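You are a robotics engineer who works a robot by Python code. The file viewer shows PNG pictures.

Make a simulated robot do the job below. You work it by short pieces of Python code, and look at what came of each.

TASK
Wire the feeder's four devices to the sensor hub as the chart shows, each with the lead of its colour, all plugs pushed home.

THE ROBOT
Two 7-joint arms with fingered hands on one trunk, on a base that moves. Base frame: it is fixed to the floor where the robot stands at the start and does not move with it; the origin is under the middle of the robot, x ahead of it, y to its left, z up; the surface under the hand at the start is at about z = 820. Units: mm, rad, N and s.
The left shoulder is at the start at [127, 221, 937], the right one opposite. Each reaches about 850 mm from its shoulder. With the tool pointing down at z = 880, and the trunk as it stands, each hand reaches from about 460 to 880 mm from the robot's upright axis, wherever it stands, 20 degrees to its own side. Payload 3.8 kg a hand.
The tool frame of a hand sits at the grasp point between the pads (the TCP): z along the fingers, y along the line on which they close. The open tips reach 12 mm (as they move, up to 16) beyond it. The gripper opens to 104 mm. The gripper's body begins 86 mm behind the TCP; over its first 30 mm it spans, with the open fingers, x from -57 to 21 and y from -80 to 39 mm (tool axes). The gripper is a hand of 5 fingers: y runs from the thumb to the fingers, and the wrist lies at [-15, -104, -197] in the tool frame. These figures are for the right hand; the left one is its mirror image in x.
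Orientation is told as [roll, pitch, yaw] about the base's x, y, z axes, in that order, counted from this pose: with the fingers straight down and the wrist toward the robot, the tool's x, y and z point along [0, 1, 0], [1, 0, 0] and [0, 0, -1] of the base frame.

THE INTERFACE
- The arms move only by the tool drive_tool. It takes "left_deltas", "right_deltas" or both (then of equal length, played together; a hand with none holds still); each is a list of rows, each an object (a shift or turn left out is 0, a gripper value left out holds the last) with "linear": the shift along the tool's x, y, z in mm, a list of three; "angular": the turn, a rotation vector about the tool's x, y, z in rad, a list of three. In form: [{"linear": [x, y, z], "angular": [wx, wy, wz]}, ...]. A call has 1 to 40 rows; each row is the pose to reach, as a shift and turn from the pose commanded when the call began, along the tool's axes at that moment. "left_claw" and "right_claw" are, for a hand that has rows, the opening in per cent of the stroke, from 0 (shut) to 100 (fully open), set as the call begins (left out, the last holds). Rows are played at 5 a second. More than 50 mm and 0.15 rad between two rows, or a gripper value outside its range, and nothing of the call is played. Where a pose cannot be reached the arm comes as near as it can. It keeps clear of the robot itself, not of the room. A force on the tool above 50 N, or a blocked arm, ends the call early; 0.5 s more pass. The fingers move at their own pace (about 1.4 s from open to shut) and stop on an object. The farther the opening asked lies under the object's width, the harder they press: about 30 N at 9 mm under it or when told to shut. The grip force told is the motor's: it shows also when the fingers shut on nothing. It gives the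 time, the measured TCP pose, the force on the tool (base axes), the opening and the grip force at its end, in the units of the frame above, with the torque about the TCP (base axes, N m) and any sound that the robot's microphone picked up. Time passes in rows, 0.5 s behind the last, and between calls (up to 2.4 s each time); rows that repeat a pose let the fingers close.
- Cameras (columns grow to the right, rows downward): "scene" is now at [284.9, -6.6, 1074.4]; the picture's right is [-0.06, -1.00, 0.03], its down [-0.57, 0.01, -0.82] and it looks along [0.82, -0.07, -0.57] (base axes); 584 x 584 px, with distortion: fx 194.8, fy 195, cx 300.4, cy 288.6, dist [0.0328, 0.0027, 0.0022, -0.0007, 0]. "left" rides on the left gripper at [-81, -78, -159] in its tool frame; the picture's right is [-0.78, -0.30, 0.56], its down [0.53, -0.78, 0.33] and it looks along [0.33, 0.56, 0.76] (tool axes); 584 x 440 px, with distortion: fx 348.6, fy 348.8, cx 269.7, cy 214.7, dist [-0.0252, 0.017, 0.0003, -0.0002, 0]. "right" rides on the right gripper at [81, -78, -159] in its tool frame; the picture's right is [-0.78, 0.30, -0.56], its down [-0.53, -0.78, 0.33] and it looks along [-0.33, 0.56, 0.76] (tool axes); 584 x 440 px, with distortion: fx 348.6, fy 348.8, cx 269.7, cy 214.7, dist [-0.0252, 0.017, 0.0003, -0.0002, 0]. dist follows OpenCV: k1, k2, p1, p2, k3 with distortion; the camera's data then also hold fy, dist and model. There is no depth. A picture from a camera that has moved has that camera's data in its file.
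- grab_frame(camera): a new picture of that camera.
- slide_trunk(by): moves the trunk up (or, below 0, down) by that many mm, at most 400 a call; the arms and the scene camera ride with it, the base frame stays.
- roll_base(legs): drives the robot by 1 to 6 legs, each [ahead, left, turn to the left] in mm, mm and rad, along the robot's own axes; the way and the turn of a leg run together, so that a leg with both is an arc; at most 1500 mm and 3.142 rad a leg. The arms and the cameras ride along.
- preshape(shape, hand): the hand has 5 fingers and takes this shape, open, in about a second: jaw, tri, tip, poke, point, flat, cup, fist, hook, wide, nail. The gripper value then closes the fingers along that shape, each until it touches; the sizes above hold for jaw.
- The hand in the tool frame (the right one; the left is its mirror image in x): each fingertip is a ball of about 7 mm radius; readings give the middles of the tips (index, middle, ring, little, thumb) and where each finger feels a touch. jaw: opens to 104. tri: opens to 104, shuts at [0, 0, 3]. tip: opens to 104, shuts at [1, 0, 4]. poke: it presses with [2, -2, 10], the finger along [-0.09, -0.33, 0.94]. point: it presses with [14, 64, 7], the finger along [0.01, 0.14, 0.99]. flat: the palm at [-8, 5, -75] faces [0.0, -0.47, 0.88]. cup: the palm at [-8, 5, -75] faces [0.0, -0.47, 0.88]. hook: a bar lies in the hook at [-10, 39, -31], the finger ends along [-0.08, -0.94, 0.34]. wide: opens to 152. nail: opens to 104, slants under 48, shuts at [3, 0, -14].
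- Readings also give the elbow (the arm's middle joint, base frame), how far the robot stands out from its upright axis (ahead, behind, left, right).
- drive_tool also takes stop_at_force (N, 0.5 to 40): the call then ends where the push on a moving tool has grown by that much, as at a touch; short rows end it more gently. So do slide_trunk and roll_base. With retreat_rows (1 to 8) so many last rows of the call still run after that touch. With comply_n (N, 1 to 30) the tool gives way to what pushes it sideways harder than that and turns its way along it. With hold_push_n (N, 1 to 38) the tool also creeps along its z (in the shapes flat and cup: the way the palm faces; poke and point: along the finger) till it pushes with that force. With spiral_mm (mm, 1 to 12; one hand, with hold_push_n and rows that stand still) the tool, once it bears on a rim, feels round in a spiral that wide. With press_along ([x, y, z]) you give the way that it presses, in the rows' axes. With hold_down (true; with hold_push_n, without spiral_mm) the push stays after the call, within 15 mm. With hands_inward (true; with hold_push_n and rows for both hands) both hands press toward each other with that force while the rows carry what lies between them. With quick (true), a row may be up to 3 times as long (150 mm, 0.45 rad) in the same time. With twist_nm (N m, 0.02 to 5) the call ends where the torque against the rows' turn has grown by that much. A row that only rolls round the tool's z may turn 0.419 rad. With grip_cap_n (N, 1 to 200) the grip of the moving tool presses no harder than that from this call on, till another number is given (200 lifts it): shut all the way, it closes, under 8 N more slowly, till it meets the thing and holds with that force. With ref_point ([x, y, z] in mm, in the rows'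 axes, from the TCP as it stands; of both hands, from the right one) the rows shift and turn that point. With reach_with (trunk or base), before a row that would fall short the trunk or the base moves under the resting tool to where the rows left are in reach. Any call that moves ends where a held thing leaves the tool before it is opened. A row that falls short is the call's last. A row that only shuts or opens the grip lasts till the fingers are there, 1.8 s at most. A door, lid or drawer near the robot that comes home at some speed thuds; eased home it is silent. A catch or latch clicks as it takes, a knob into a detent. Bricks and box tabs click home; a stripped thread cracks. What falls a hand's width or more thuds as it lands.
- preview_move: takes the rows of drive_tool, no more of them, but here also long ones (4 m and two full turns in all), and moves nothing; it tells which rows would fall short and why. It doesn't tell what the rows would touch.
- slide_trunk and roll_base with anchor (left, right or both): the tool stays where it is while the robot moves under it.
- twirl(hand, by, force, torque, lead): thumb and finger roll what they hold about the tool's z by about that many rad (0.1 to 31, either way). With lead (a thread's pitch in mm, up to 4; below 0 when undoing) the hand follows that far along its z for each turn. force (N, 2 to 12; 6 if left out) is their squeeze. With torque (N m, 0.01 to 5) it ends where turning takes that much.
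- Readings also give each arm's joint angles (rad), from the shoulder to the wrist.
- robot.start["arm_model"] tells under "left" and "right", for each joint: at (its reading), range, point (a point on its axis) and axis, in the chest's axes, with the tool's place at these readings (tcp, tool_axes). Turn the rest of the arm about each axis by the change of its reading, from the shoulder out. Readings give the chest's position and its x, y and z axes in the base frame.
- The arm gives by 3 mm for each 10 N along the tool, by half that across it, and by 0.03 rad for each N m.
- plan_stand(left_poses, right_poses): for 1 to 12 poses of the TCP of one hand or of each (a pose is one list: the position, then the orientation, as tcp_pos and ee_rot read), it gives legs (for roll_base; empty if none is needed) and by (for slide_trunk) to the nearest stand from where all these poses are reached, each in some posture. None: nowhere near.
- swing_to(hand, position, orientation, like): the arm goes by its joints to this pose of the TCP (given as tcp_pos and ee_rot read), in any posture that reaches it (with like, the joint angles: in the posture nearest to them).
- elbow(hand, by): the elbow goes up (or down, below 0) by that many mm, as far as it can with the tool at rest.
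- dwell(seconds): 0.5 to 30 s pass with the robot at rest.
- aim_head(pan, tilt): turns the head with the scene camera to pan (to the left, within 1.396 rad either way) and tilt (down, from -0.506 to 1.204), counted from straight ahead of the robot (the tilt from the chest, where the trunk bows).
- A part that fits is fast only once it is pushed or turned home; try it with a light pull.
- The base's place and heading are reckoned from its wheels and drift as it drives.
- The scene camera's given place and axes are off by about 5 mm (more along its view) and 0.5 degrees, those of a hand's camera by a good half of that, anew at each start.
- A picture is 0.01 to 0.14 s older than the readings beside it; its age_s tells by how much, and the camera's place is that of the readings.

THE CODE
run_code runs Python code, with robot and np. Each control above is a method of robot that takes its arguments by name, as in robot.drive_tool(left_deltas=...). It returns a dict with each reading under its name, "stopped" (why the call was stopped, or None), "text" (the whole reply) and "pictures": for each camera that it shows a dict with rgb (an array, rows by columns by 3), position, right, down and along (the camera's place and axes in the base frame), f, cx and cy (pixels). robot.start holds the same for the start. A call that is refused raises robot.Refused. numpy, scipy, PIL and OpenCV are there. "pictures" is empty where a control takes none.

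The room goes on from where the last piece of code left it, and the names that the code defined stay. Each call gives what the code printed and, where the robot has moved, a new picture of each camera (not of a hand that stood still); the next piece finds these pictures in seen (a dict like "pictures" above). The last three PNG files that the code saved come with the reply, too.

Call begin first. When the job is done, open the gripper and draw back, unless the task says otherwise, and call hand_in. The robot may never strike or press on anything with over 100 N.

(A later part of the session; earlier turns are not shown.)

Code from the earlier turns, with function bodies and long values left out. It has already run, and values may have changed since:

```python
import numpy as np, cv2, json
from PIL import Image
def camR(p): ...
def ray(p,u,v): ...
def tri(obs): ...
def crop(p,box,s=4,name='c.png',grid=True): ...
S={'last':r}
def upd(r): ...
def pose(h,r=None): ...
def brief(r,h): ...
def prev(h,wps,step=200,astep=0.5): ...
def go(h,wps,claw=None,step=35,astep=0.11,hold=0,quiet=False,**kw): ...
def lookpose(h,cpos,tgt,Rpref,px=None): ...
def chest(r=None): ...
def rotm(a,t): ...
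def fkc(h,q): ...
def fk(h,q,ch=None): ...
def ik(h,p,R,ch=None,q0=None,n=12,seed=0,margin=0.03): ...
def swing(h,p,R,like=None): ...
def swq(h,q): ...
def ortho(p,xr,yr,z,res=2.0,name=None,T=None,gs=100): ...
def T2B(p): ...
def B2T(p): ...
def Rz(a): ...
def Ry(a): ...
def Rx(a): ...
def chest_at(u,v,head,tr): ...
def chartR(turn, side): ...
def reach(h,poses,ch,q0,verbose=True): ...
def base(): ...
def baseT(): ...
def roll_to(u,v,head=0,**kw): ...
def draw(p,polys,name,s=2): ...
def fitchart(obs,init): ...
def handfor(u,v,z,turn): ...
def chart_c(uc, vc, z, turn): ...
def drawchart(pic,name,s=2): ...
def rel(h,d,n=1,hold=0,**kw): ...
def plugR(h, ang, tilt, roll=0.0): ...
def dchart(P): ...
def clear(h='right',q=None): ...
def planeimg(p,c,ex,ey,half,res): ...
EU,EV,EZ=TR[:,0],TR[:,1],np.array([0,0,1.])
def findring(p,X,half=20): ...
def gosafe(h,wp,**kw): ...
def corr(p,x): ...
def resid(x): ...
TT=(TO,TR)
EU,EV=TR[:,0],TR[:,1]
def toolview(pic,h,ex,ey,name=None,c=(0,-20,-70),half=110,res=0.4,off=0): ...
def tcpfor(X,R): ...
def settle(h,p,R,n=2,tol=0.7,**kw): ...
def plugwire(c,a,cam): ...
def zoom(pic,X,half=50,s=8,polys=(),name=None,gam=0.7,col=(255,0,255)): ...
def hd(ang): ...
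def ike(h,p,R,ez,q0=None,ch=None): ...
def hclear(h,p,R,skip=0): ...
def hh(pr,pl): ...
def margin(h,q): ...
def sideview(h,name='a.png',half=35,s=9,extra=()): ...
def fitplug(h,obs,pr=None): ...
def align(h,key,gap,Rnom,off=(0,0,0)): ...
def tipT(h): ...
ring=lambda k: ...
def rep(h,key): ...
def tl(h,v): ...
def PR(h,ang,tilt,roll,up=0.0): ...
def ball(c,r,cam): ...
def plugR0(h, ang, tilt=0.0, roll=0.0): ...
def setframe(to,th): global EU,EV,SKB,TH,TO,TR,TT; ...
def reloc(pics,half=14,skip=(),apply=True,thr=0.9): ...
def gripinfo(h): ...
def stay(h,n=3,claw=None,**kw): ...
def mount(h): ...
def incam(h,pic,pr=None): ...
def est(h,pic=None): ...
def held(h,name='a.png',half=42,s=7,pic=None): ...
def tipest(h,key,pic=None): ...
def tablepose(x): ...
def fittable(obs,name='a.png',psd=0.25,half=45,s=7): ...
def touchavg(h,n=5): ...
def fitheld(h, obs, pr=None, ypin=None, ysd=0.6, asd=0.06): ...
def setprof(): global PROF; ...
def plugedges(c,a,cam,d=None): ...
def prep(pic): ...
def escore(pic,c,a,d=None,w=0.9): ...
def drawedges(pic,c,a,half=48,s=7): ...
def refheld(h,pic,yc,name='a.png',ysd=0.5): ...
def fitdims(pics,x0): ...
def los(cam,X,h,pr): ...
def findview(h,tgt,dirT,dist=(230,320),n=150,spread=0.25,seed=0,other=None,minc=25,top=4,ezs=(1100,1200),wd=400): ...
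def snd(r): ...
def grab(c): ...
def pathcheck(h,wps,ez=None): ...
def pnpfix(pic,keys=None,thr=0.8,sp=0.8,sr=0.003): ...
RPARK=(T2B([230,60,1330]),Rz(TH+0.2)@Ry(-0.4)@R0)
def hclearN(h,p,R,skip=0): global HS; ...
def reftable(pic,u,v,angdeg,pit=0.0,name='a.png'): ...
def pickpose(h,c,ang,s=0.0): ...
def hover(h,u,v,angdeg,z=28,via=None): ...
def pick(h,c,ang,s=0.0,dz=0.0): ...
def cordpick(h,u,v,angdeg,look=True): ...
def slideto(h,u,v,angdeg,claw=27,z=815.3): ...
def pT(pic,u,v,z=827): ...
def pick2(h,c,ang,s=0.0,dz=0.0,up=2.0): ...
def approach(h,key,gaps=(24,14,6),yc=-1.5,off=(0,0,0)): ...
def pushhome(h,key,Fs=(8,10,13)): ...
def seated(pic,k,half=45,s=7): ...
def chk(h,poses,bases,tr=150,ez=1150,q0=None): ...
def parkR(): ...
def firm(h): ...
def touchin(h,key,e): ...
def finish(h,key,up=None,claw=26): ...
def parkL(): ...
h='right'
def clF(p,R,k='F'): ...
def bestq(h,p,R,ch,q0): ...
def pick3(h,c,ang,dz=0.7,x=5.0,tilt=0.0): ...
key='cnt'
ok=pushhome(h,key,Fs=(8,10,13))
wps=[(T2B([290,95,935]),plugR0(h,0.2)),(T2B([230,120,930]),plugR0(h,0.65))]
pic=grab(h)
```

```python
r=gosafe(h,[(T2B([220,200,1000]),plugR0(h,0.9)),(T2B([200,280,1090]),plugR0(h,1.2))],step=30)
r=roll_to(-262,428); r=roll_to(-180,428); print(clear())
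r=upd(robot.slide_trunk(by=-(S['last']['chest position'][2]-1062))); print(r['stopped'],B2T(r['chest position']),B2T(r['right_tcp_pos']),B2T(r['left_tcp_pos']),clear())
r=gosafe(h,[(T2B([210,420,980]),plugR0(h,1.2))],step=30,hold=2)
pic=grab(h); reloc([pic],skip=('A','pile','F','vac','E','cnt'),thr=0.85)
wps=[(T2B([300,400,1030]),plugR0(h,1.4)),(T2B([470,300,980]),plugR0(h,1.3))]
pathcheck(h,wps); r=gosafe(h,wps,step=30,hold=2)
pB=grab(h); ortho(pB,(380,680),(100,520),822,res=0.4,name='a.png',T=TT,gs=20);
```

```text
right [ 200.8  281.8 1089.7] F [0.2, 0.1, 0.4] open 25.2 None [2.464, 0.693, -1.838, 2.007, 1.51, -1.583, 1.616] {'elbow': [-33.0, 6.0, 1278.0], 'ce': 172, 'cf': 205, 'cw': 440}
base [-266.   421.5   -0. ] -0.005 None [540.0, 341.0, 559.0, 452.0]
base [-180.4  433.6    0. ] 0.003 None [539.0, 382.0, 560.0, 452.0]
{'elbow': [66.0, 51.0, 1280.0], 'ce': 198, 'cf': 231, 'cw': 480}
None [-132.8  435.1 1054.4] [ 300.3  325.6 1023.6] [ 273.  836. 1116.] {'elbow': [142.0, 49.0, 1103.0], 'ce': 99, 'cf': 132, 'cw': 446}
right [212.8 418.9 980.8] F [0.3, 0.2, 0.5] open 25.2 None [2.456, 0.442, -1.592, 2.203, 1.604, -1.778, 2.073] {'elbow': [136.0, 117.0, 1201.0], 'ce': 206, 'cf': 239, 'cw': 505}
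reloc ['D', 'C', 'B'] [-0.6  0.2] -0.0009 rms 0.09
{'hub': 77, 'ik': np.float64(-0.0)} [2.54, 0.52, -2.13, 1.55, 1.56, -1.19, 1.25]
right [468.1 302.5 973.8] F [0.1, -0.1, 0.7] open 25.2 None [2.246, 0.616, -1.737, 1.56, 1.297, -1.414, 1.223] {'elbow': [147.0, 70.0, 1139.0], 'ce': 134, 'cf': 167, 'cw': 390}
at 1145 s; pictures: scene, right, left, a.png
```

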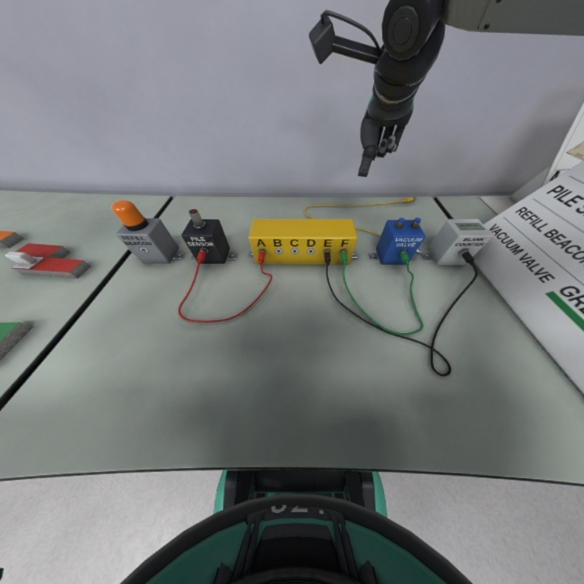

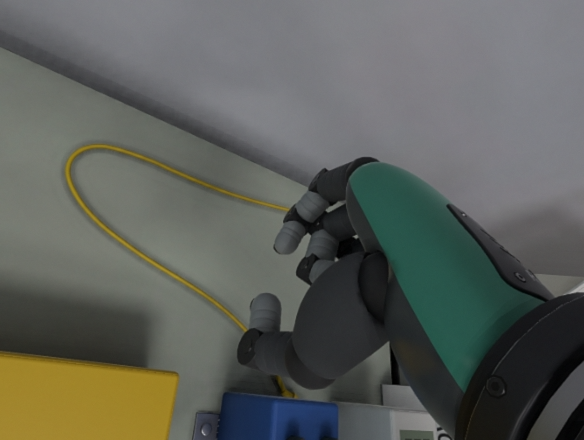

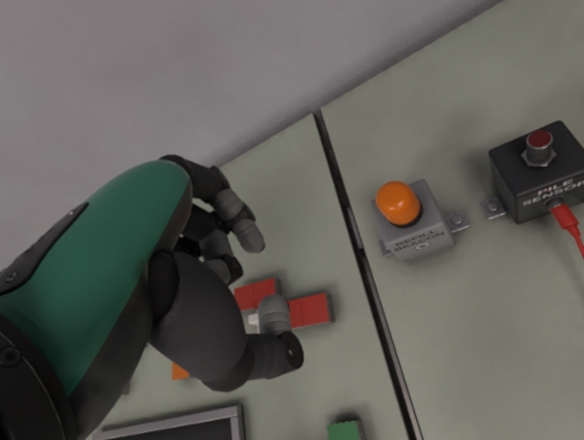

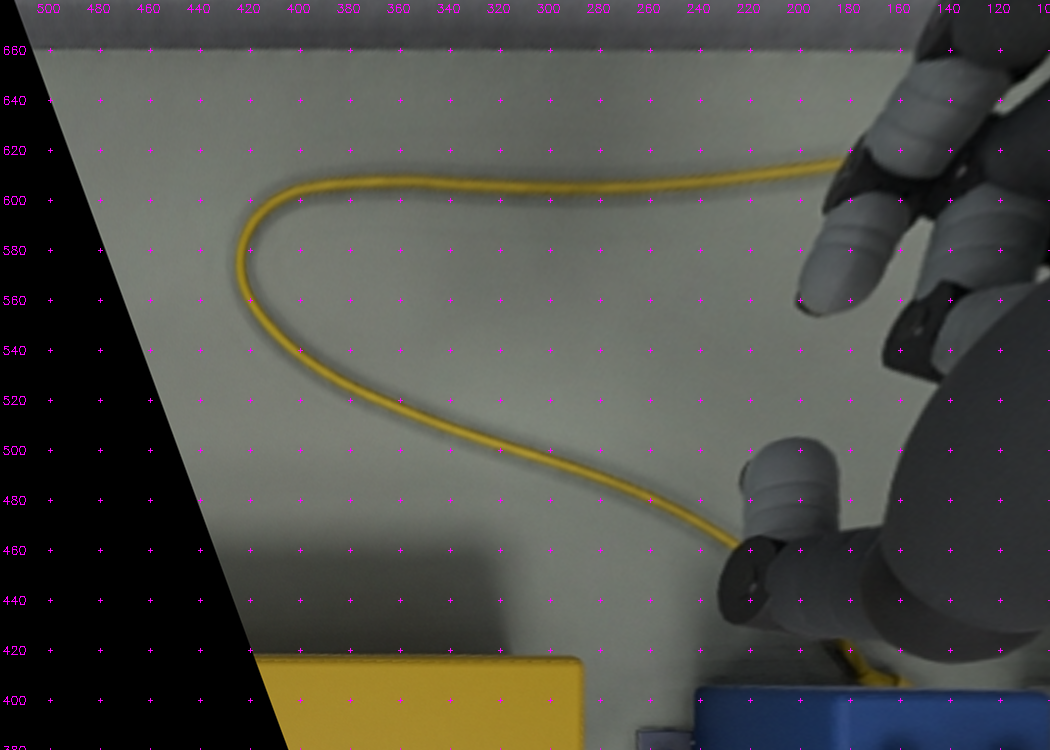

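```python
r=gosafe('right',[(T2B([330,220,1120]),plugR0('right',1.3)),(T2B([290,150,1230]),RPARK[1])],step=35)
h='left'
for (u,v,a) in [(545,407,-133),(535,395,-122),(545,407,-120)]:
    p,R=pickpose(h,T2B([u,v,827]),np.radians(a)); print(u,v,a,hclearN(h,p,R,2))
    wps=[(T2B([380,560,1080]),plugR0(h,-1.7)),(p+[0,0,170]-EU*30,R),(p+[0,0,60],R),(p-[0,0,3],R)]; pathcheck(h,wps,ez=1080); prev(h,wps)
```

```text
right [ 290.7  149.5 1231.5] F [0.2, 0.4, -0.3] open 25.2 None [2.606, 1.309, -1.323, 1.913, 1.641, -1.482, 0.49] {'elbow': [-21.0, -61.0, 1124.0], 'ce': 20, 'cf': 53, 'cw': 324}
545 407 -133 {'table': (0, 2), 'hub': (54, 23), 'wall': (60, 14)}
{'ik': np.float64(-0.0), 'hub': 51, 'wall': 60, 'table': -9} [2.01, 0.03, -2.21, 0.75, 2.34, -0.67, -0.28]
every row is in reach
left fingertips at the last pose, as now bent (base frame): [[993.0, 136.0, 824.0], [979.0, 160.0, 857.0], [987.0, 175.0, 865.0], [994.0, 185.0, 872.0], [959.0, 163.0, 825.0]]
535 395 -122 {'table': (0, 2), 'hub': (53, 23), 'wall': (75, 14)}
{'ik': np.float64(-0.0), 'hub': 50, 'wall': 75, 'table': -9} [2.0, 0.09, -2.05, 0.91, 1.84, -0.68, 0.25]
every row is in reach
left fingertips at the last pose, as now bent (base frame): [[986.0, 127.0, 824.0], [968.0, 147.0, 857.0], [973.0, 164.0, 865.0], [978.0, 175.0, 872.0], [948.0, 146.0, 825.0]]
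545 407 -120 {'table': (0, 2), 'hub': (55, 23), 'wall': (66, 14)}
{'ik': np.float64(-0.0), 'hub': 52, 'wall': 66, 'table': -9} [2.0, 0.08, -2.08, 0.87, 1.88, -0.67, 0.24]
every row is in reach
left fingertips at the last pose, as now bent (base frame): [[995.0, 141.0, 824.0], [977.0, 160.0, 857.0], [981.0, 177.0, 865.0], [985.0, 188.0, 872.0], [956.0, 159.0, 825.0]]
at 1148 s; pictures: scene, right
```

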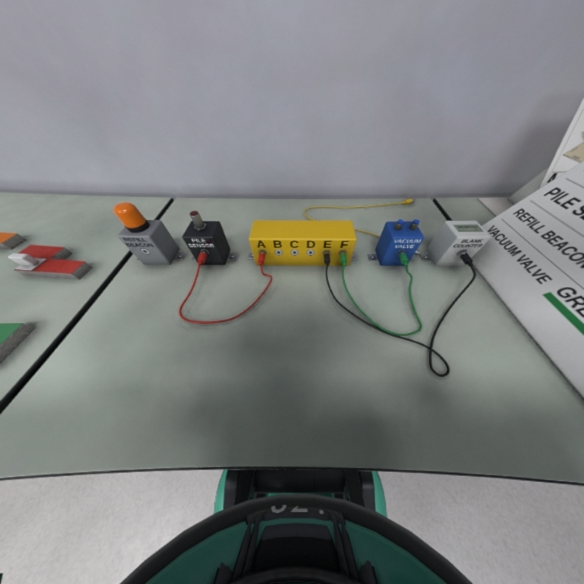

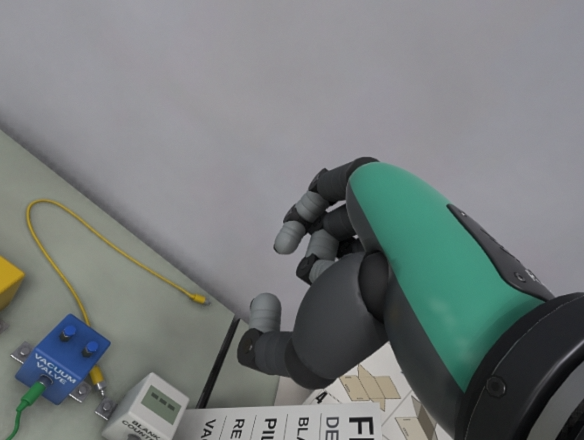

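```python
r=upd(robot.elbow(hand='right',by=90)); print(clear(),r['right_joint angles'])
p,R=pickpose(h,T2B([545,407,827]),np.radians(-128))
wps=[(T2B([380,560,1080]),plugR0(h,-1.7)),(p+[0,0,170]-EU*30,R),(p+[0,0,35],R)]
r=gosafe(h,wps,step=22,astep=0.08,claw=22,hold=1); print(clear(),hh(pose('right'),pose('left')))
pB=grab(h); im=ortho(pB,(480,640),(320,480),822,res=0.22,T=TT,gs=20,name='a.png')
```

```text
{'elbow': [-29.0, -62.0, 1129.0], 'ce': 24, 'cf': 57, 'cw': 323} [2.772, 1.312, -1.506, 1.913, 1.672, -1.445, 0.49]
left [546.9 407.4 848. ] F [0.3, 0.2, -0.3] open 23.9 None [1.653, 0.091, -1.127, 0.813, 1.155, -1.093, -0.026] [ 196.2  658.  1001.4]
{'elbow': [-29.0, -62.0, 1128.0], 'ce': 24, 'cf': 57, 'cw': 323} 310
at 1156 s; pictures: scene, left, a.png
```

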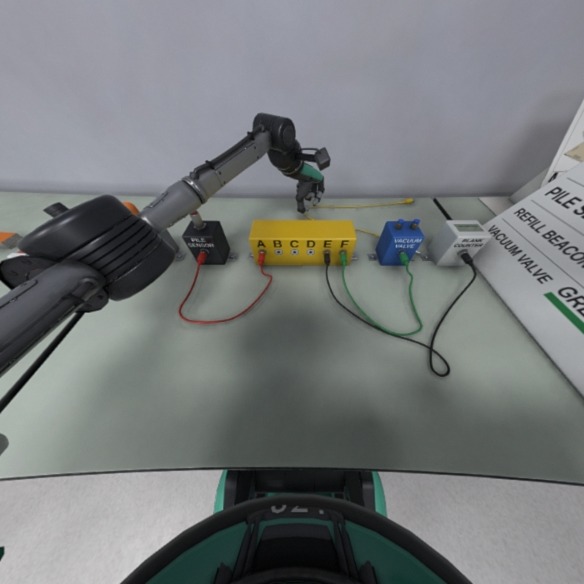

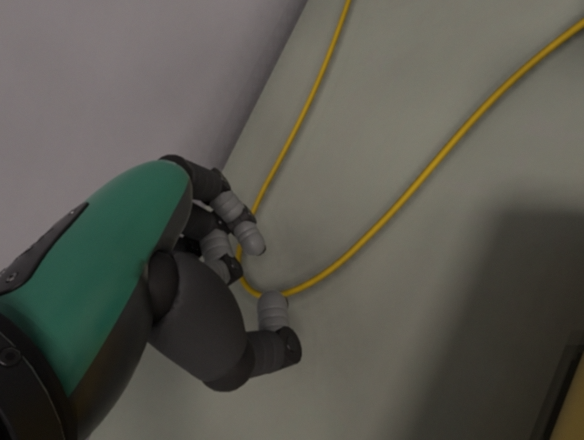

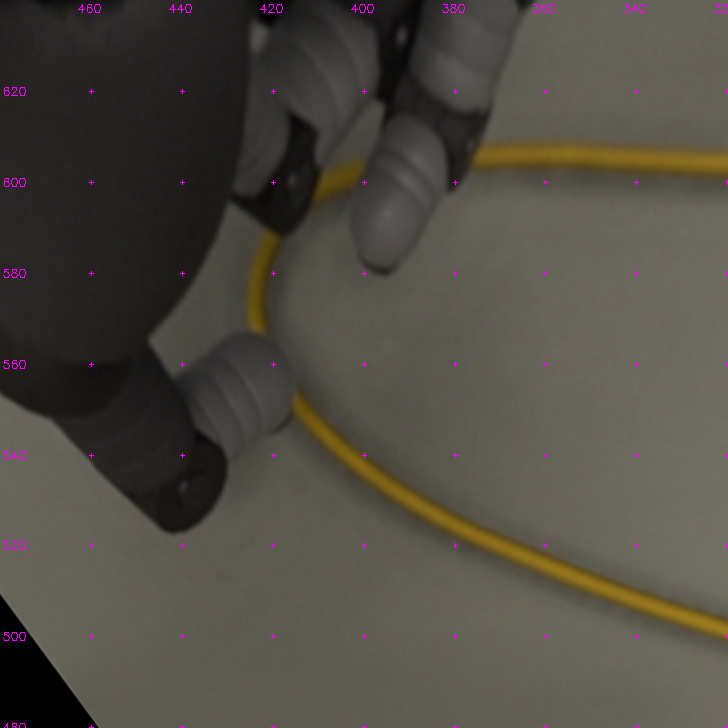

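```python
wp=[(T2B([215,215,1270]),RPARK[1])]; pathcheck('right',wp); r=gosafe('right',wp,step=20)
r=upd(robot.elbow(hand='left',by=50)); print(B2T(r['left_elbow']),r['left_joint angles'],clear())
cordpick(h,545,407,-130)
rel(h,EZ*25-EU*5,4,1); gripinfo(h)
stay(h,5,claw=0,grip_cap_n=15); gripinfo(h)
pic=grab(h); Image.fromarray(zoom(pic,pose(h)[0]+EZ*12,70,6)).save('a.png'); print(clear())
```

```text
{'ik': np.float64(-0.0), 'elbow': 24} [2.2, 0.92, -0.54, 1.96, 1.48, -2.0, 0.73]
right [ 213.9  217.4 1273.4] F [0.9, -0.2, -0.4] open 25.2 None [2.681, 1.131, -1.14, 1.948, 1.705, -1.714, 0.726] {'elbow': [0.0, -39.0, 1163.0], 'ce': 54, 'cf': 87, 'cw': 402}
[ 202.6  667.4 1053.1] [1.862, 0.136, -1.62, 0.82, 1.607, -0.908, 0.019] {'elbow': [-1.0, -40.0, 1164.0], 'ce': 53, 'cf': 86, 'cw': 401}
tcp [548.2 409.4 812.3] grip 0.1 open 23.2 F [-0.5 -0.9  2.1] | idx [-2.6, 19.1, -14.3] [-6.0, 13.9, -7.3] | thb [-2.1, -19.3, -15.3] None | other [] stopped in row 7 (left hand): the force on the tool changed by as much
tcp [547.1 408.6 813.9] grip 4.5 open 0.0 F [ 0.4 -0.   3.1] | idx [-3.3, 4.8, -12.9] [-6.9, 7.2, -6.1] | thb [-3.2, -9.4, -14.1] None | other [] None
tcp [546.2 409.7 824.7] grip 5.0 open 0.0 F [-0.1  0.3 -0.6] | idx [-3.3, 4.8, -12.9] None | thb [-3.2, -9.4, -14.1] None | other [] None
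tcp [540.1 411.2 850.8] grip 5.1 open 0.0 F [ 0.4 -0.3 -0.1] | idx [-3.3, 4.8, -12.9] None | thb [-3.2, -9.4, -14.1] None | other [] None
tcp [540.3 410.9 850.3] grip 15.5 open 0.0 F [ 0.1 -0.1  0.1] | idx [-3.3, 4.8, -12.9] None | thb [-3.1, -8.3, -13.9] None | other [] None
{'elbow': [-1.0, -40.0, 1164.0], 'ce': 53, 'cf': 86, 'cw': 401}
at 1168 s; pictures: scene, right, left, a.png
```

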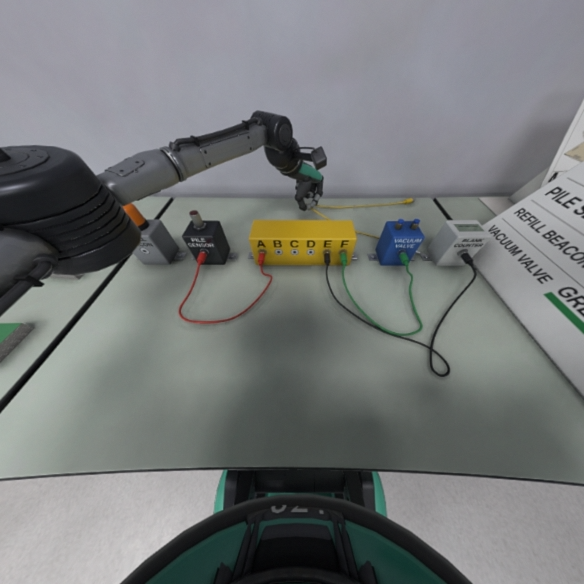

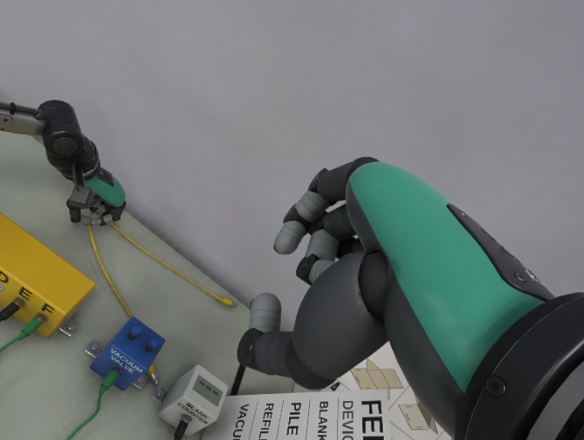

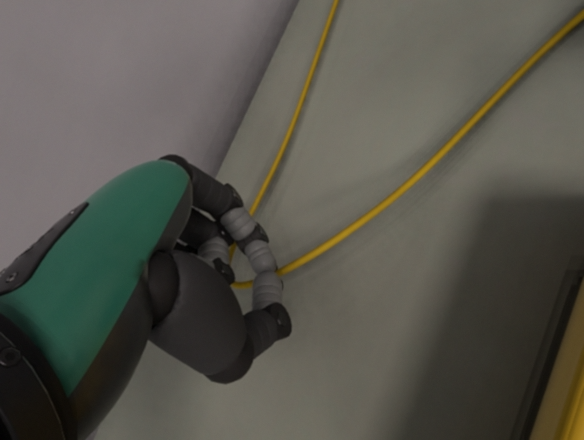

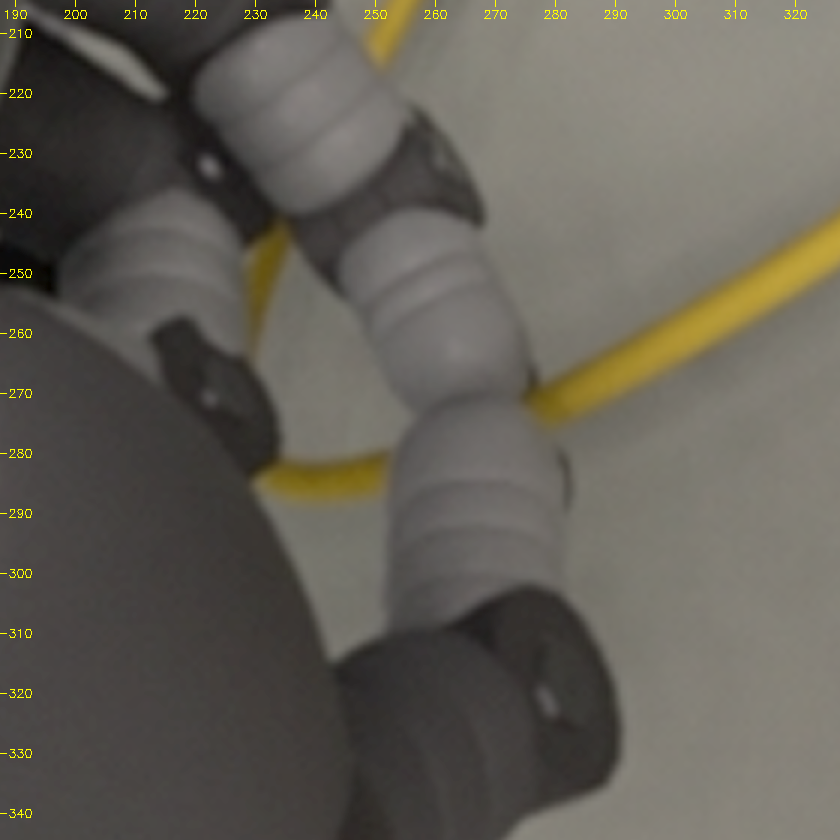

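```python
wps=[(T2B([545,410,930]),plugR0(h,-2.0)),(T2B([530,410,1040]),plugR0(h,-1.8))]
r=gosafe(h,wps,step=6,astep=0.04,hold=1); gripinfo(h); print(hh(pose('right'),pose('left')))
pr_=grab('right'); crop(pr_,(0,0,300,440),2,'a.png')
```

```text
left [ 531.5  409.2 1041. ] F [0.2, 0.4, -1.4] open 0.0 None [2.208, 0.042, -1.6, 0.766, 1.518, -1.258, 0.531] [ 177.9  640.2 1147.5]
tcp [ 531.5  409.2 1041. ] grip 15.5 open 0.0 F [ 0.2  0.4 -1.4] | idx [-3.3, 4.8, -12.9] None | thb [-3.1, -8.3, -13.9] None | other [] None
210
at 1175 s; pictures: scene, left, a.png
```

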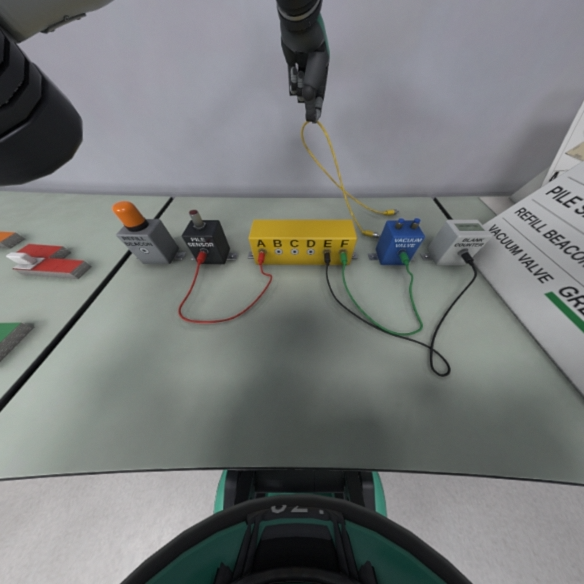

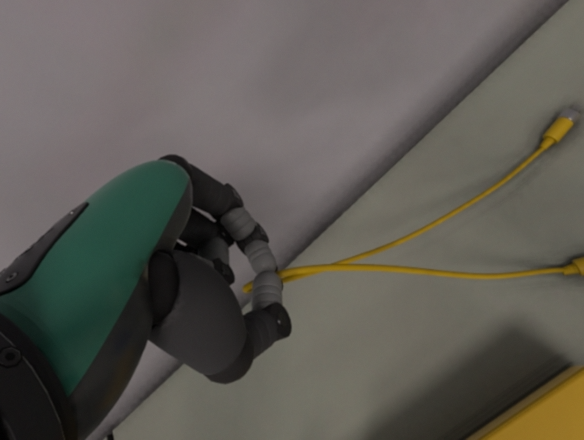

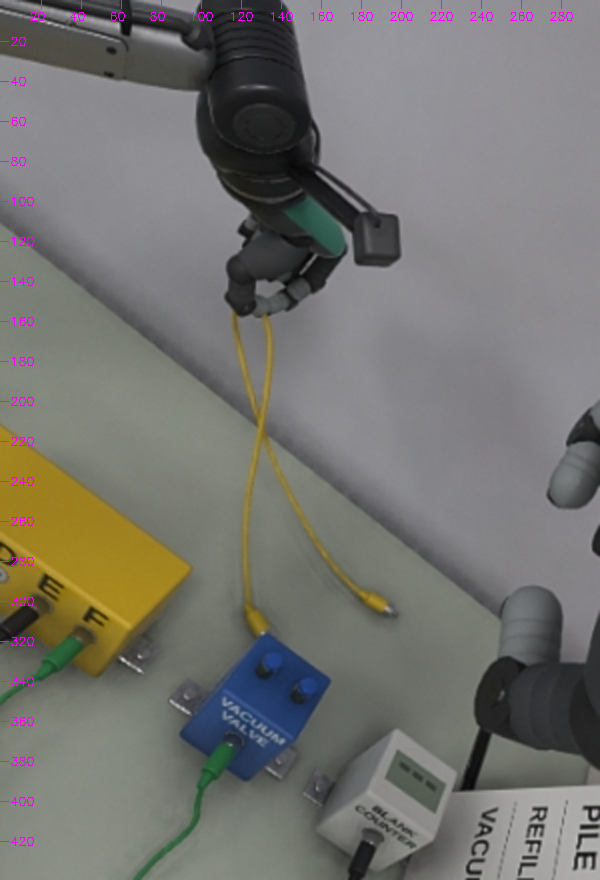

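```python
wps=[(T2B([490,430,1125]),plugR0(h,-1.65))]
r=gosafe(h,wps,step=5,astep=0.04,hold=1); print(hh(pose('right'),pose('left')))
r=upd(robot.slide_trunk(by=75,stop_at_force=8)); print(r['stopped'],B2T(r['chest position']),B2T(r['left_tcp_pos']),clear())
r=gosafe(h,[(T2B([470,445,B2T(r['left_tcp_pos'])[2]]),plugR0(h,-1.6))],step=5,hold=1)
r=upd(robot.slide_trunk(by=70,stop_at_force=8)); print(r['stopped'],B2T(r['chest position']),B2T(r['left_tcp_pos']),clear(),hh(pose('right'),pose('left')))
upd(robot.aim_head(pan=0,tilt=0.5)); ps=grab('scene'); Image.fromarray(zoom(ps,T2B([470,445,950]),70,6)).save('a.png')
```

```text
left [ 491.1  429.4 1124.1] F [0.2, 0.3, 0.1] open 0.0 None [2.391, 0.082, -1.599, 0.82, 1.567, -1.44, 0.663] [ 160.4  647.6 1192.1]
175
None [-160.6  433.6 1136.8] [ 489.7  430.4 1198.8] {'elbow': [53.0, -10.0, 1212.0], 'ce': 107, 'cf': 140, 'cw': 458}
left [ 470.2  445.1 1199.5] F [-0.1, 0.1, -0.8] open 0.0 None [1.958, 0.012, -0.929, 0.831, 0.852, -1.689, 0.604] [ 157.5  635.3 1213. ]
None [-184.2  433.8 1205.6] [ 469.7  444.1 1271.1] {'elbow': [61.0, 13.0, 1268.0], 'ce': 163, 'cf': 196, 'cw': 514} 166
at 1195 s; pictures: scene, right, left, a.png
```

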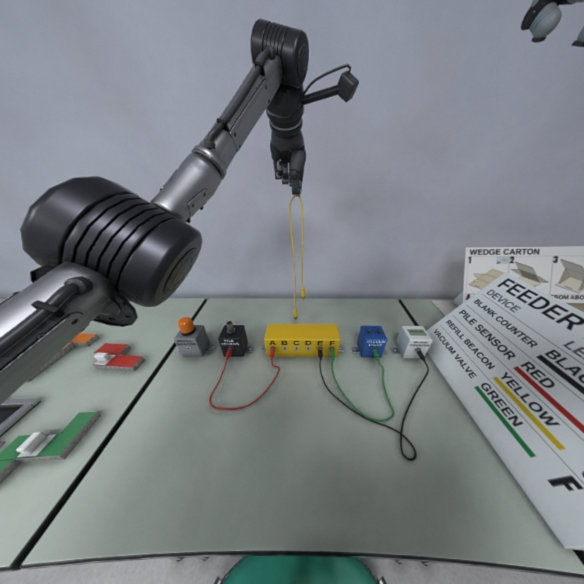

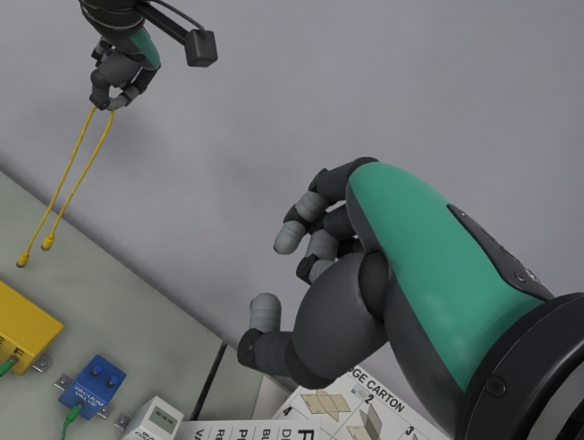

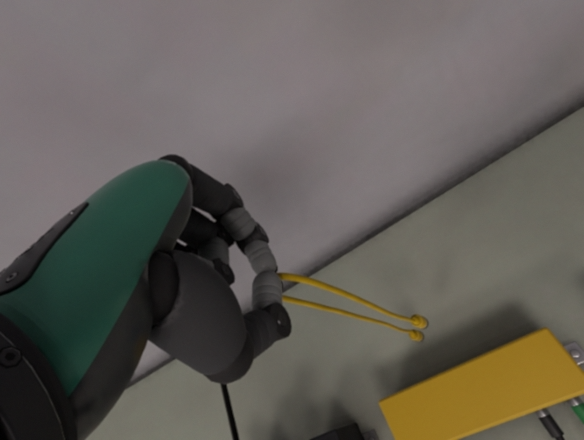

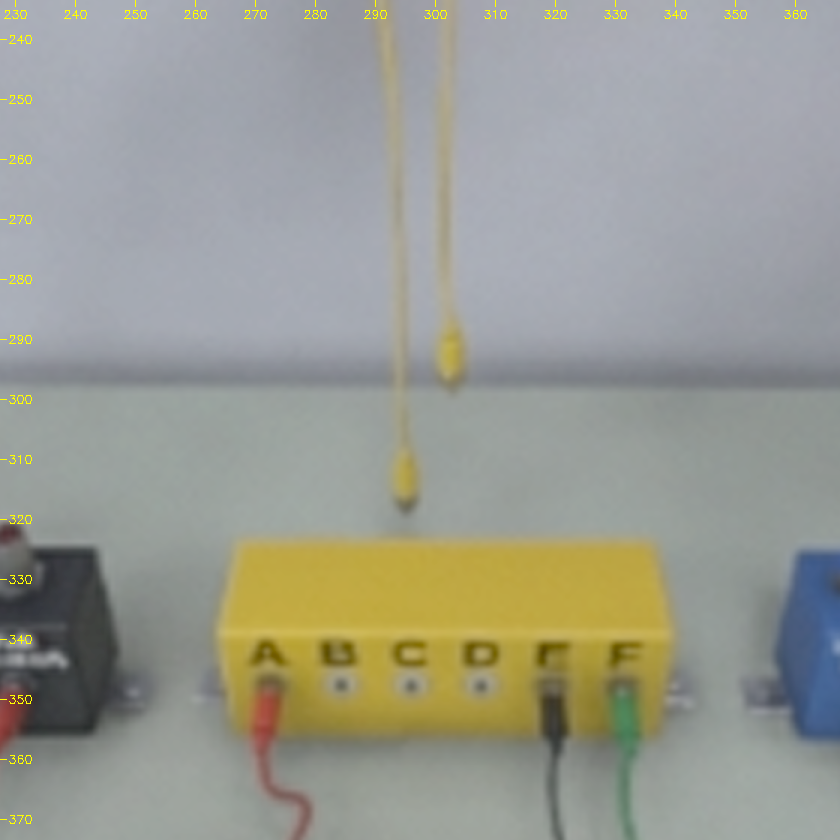

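```python
def atu(pic,px,py,u): o,d=ray(pic,px,py); return B2T(o+d*((u-B2T(o)[0])/(d@EU)))
X=atu(ps,295,319,470); X2=atu(ps,302.5,299,470); Xh=atu(ps,295,324,412); print(X,X2,'hub back top',Xh)
need=920-(X[2]-(Xh[2]-901)); print(need)
if need>3: r=upd(robot.slide_trunk(by=float(need),stop_at_force=8)); print(r['stopped'],B2T(r['chest position']),B2T(r['left_tcp_pos']))
LEN=B2T(pose(h)[0])[2]-920; print('hang',LEN)
r=roll_to(-375,425,stop_at_force=8); print(B2T(r['left_tcp_pos']),clear())
ps=grab('scene'); Image.fromarray(zoom(ps,T2B([280,445,920]),70,6)).save('a.png')
```

```text
[470.  457.2 883.8] [470.  431.1 971.9] hub back top [412.  455.  915.5]
50.673530922965824
None [-195.   432.8 1257.8] [ 470.4  444.8 1320.9]
hang 400.9000000000001
base [-374.8  424.2   -0. ] -0.001 None [698.0, 390.0, 343.0, 495.0]
[ 276.6  435.2 1320.3] {'elbow': [-140.0, 12.0, 1316.0], 'ce': 242, 'cf': 275, 'cw': 577}
at 1206 s; pictures: scene, right, left, a.png
```

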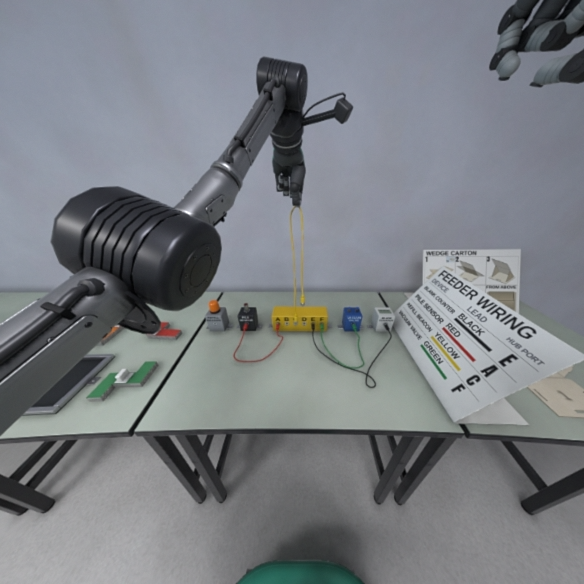

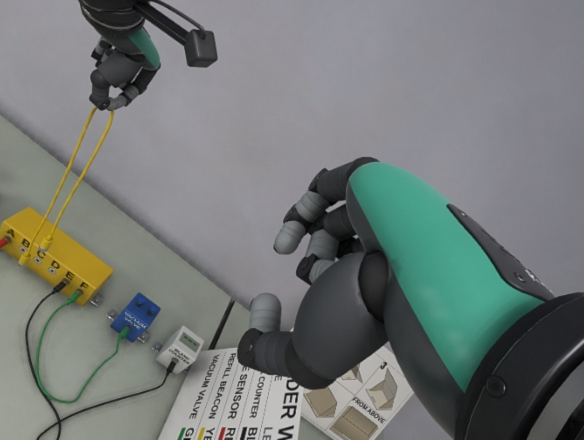

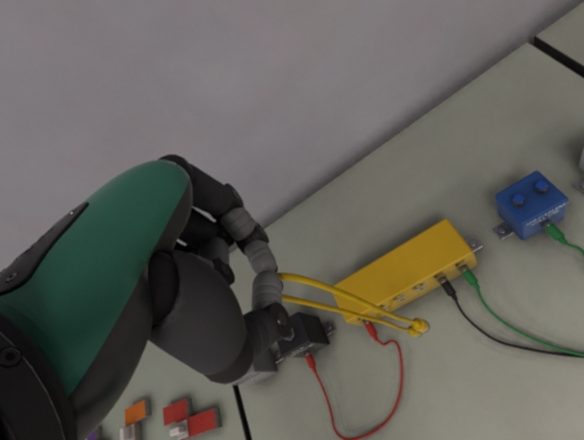

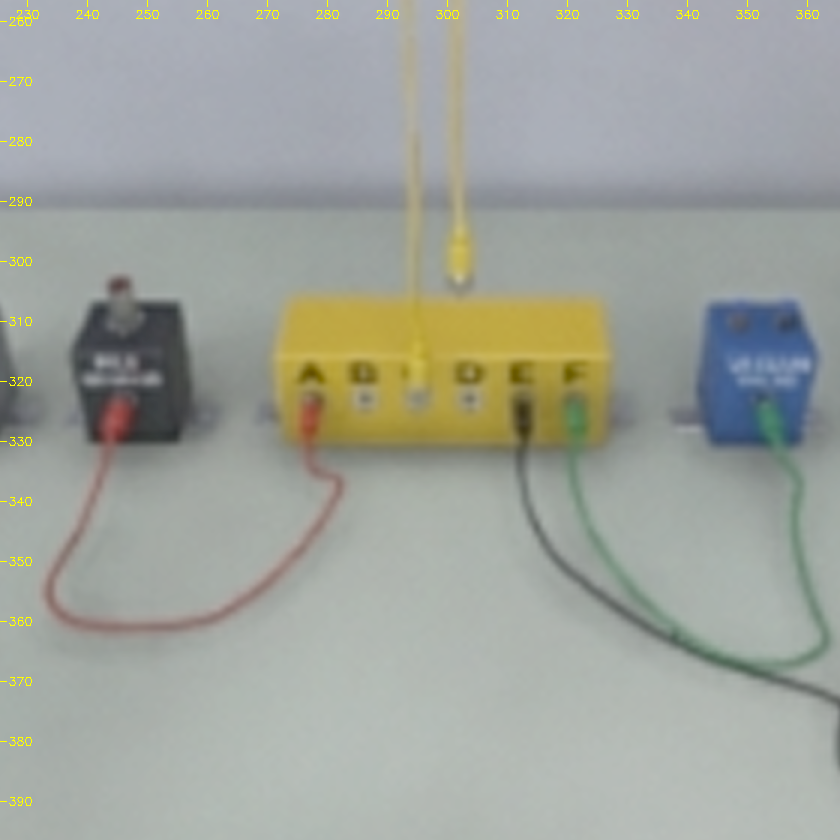

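```python
r=roll_to(-405,430,stop_at_force=8)
r=upd(robot.slide_trunk(by=-92,stop_at_force=8)); print(r['stopped'],B2T(r['chest position']),B2T(r['left_tcp_pos']),clear())
r=upd(robot.elbow(hand='left',by=80)); print(B2T(r['left_elbow']),r['left_joint angles'])
lay=[((235,442,1215),-1.6),((195,443,1190),-1.6),((150,450,1150),-1.6),((110,475,1105),-1.65),((80,540,1030),-1.75),((62,630,930),-1.9),((58,720,840),-2.1)]
LW=[(T2B(p),plugR0(h,a)) for p,a in lay]
pathcheck(h,LW); prev(h,LW)
r=gosafe(h,LW[:4],step=6,astep=0.04,hold=1)
upd(robot.aim_head(pan=0.15,tilt=0.7)); ps=grab('scene'); ortho(ps,(-20,400),(250,900),825,res=0.65,name='a.png',T=TT,gs=50);
```

```text
base [-406.4  439.1   -0. ] -0.002 None [698.0, 382.0, 348.0, 496.0]
None [-395.3  433.8 1166.4] [ 246.8  440.6 1228.1] {'elbow': [-160.0, 6.0, 1232.0], 'ce': 196, 'cf': 229, 'cw': 515}
[ -92.   645.7 1285.7] [2.119, 0.07, -1.408, 0.773, 1.323, -1.496, 0.665]
{'ik': np.float64(-0.002), 'table': 7} [2.25, 1.36, -2.56, 2.03, 1.33, -0.49, 0.21]
every row is in reach
left fingertips at the last pose, as now bent (base frame): [[466.0, 410.0, 852.0], [464.0, 425.0, 898.0], [470.0, 441.0, 904.0], [473.0, 452.0, 909.0], [454.0, 416.0, 853.0]]
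left [ 111.4  474.6 1106. ] F [-0.3, 0.7, 0.2] open 0.0 None [1.963, 0.604, -1.459, 1.85, 1.262, -1.51, 1.169] [-109.3  796.4 1232.9]
at 1228 s; pictures: scene, right, left, a.png
```

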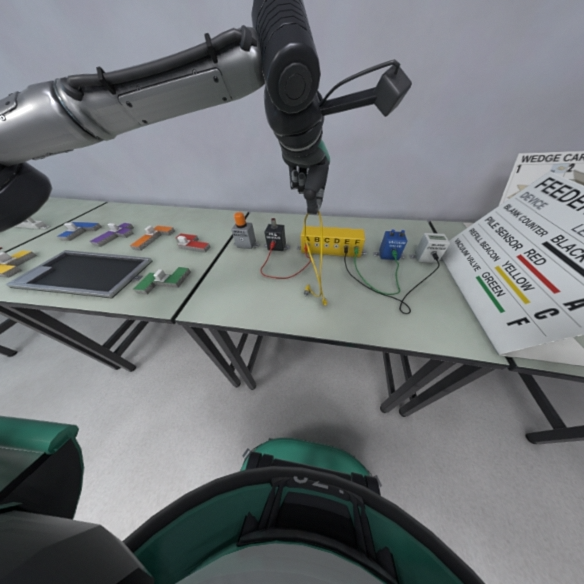

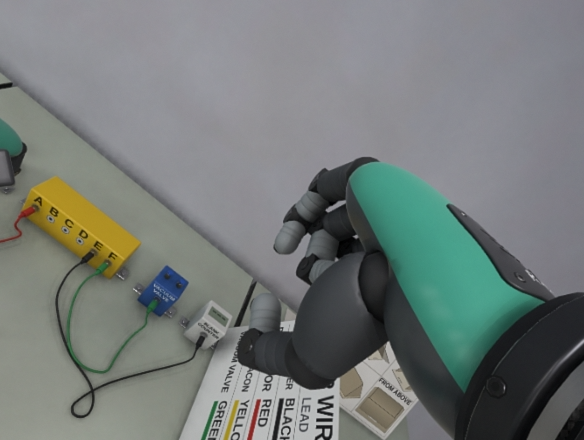

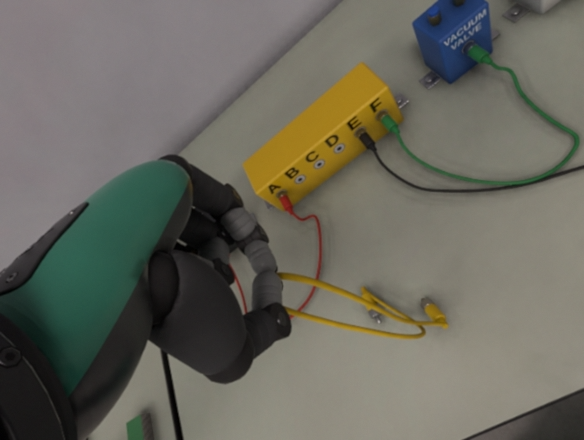

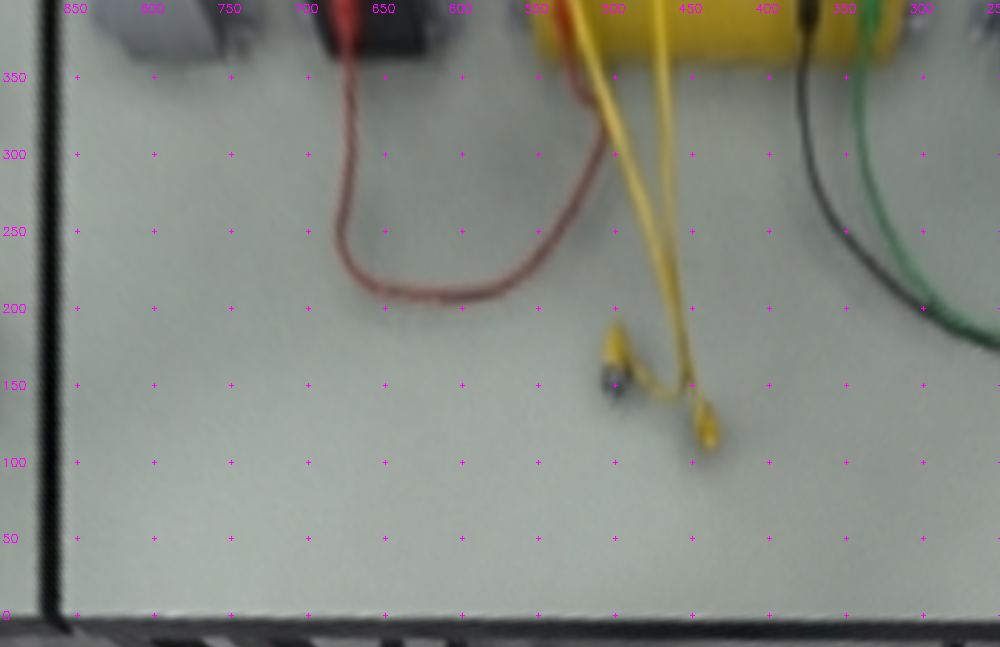

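```python
lay=[((115,560,1085),-1.7),((120,650,1030),-1.8),((120,730,950),-1.95)]
LW=[(T2B(p),plugR0(h,a)) for p,a in lay]
pathcheck(h,LW); r=gosafe(h,LW,step=7,astep=0.04,hold=2)
ps=grab('scene'); ortho(ps,(-20,400),(250,900),825,res=0.65,name='a.png',T=TT,gs=50);
```

```text
{'ik': np.float64(-0.0)} [2.51, 1.21, -2.56, 1.92, 1.59, -0.66, 0.26]
Traceback (most recent call last):
  File "code228", line 4, in <module>
    pathcheck(h,LW); r=gosafe(h,LW,step=7,astep=0.04,hold=2)
                       ~~~~~~^^^^^^^^^^^^^^^^^^^^^^^^^^^^^^^
  File "code44", line 18, in gosafe
    r=go(h,wp,quiet=True,**kw); print(h,B2T(r[h+'_tcp_pos']),'F',r[h+'_wrist_force'],'open',r[h+'_opening'],r['stopped'],r[h+'_joint angles'],clear(h) if h=='right' else B2T(r['left_elbow']))
  File "code4", line 30, in go
    assert len(rows)<=40,len(rows)
           ^^^^^^^^^^^^^
AssertionError: 48
at 1230 s; pictures: scene
```

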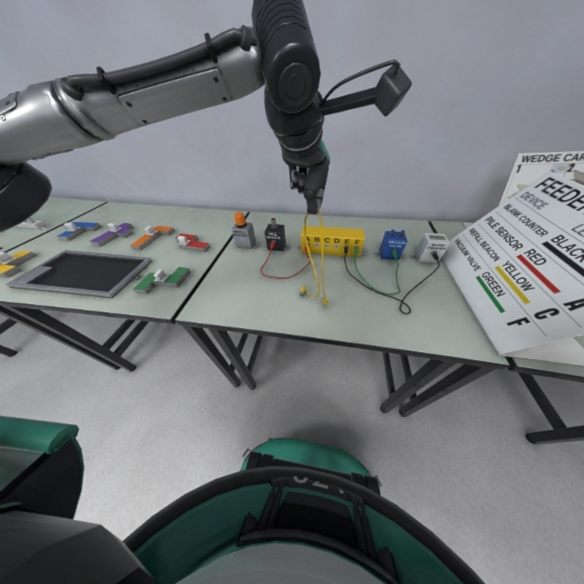

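```python
r=gosafe(h,LW[:2],step=7,astep=0.04,hold=1)
ps=grab('scene'); a1=ortho(ps,(-20,400),(250,900),825,res=0.65,T=TT,gs=50,name='a.png')
```

```text
left [ 120.1  650.2 1030. ] F [0.7, 1.1, 0.1] open 0.0 None [1.827, 1.162, -1.508, 2.002, 1.311, -1.19, 0.654] [-214.   911.5 1179.5]
at 1238 s; pictures: scene, left, a.png
```

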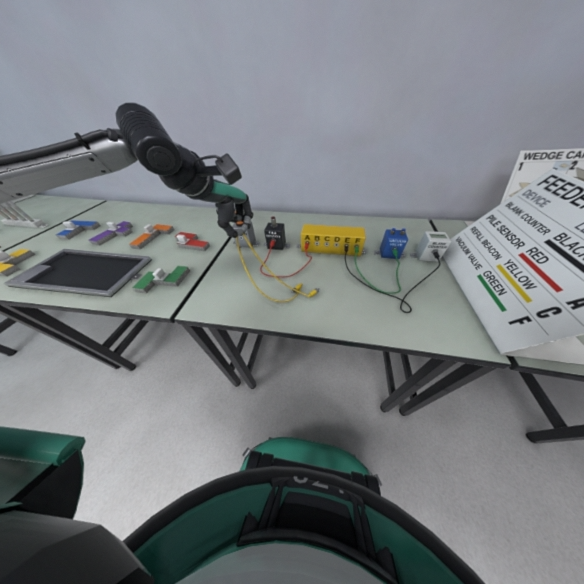

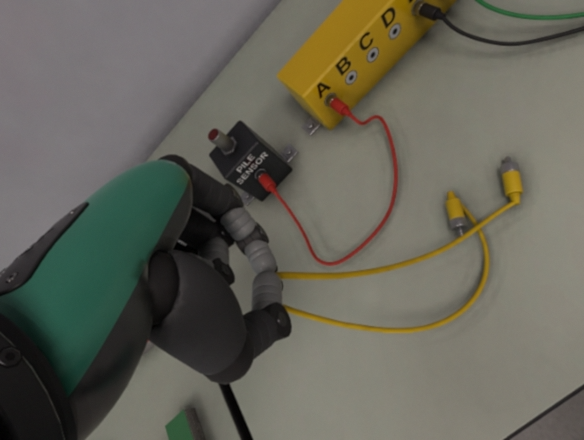

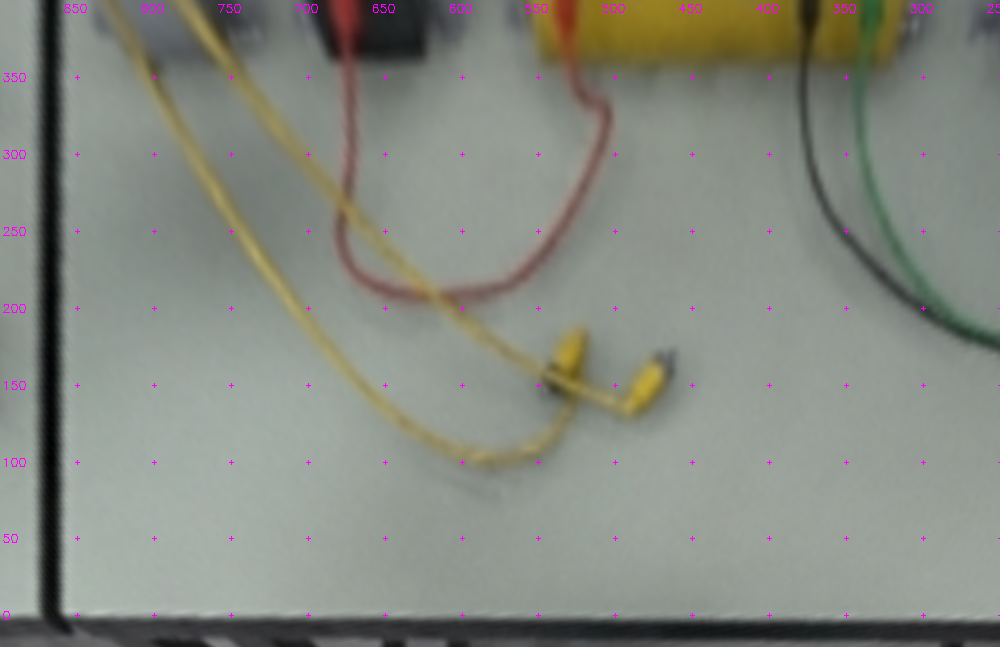

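```python
print(B2T(pose('right')[0]))
wp=[(T2B([60,40,1400]),RPARK[1])]; pathcheck('right',wp); r=gosafe('right',wp,step=25)
up=[(T2B([135,570,1140]),plugR0(h,-1.9)),(T2B([140,500,1240]),plugR0(h,-2.0))]
pathcheck(h,up); r=gosafe(h,up,step=8,astep=0.04,hold=2)
r=gosafe(h,[(T2B([130,370,1240]),plugR0(h,-2.3))],step=6,astep=0.04,hold=3); print(hh(pose('right'),pose('left')))
upd(robot.aim_head(pan=0,tilt=0.6)); ps=grab('scene'); Image.fromarray(zoom(ps,T2B([130,370,900]),70,6)).save('a.png')
```

```text
[ -10.   217.  1377.4]
{'ik': np.float64(-0.0)} [2.01, 1.06, -0.61, 1.43, 1.37, -1.78, 0.09]
right [  59.1   37.5 1398.4] F [-0.3, 0.1, 0.4] open 25.2 None [2.0, 1.061, -0.593, 1.428, 1.361, -1.784, 0.091] {'elbow': [-213.0, -33.0, 1230.0], 'ce': 216, 'cf': 249, 'cw': 440}
{'ik': np.float64(-0.0)} [1.67, 0.27, -0.61, 1.46, 0.97, -1.94, 0.38]
left [ 140.2  501.4 1240.4] F [0.9, -0.2, 0.1] open 0.0 None [2.079, 0.562, -1.293, 1.47, 1.532, -1.52, 0.531] [-117.9  782.1 1273.4]
left [ 129.4  368.1 1240.1] F [0.3, -0.6, -0.6] open 0.0 None [2.059, 0.236, -1.258, 1.239, 1.581, -1.443, 0.349] [ -86.7  695.9 1279.3]
252
at 1254 s; pictures: scene, right, left, a.png
```

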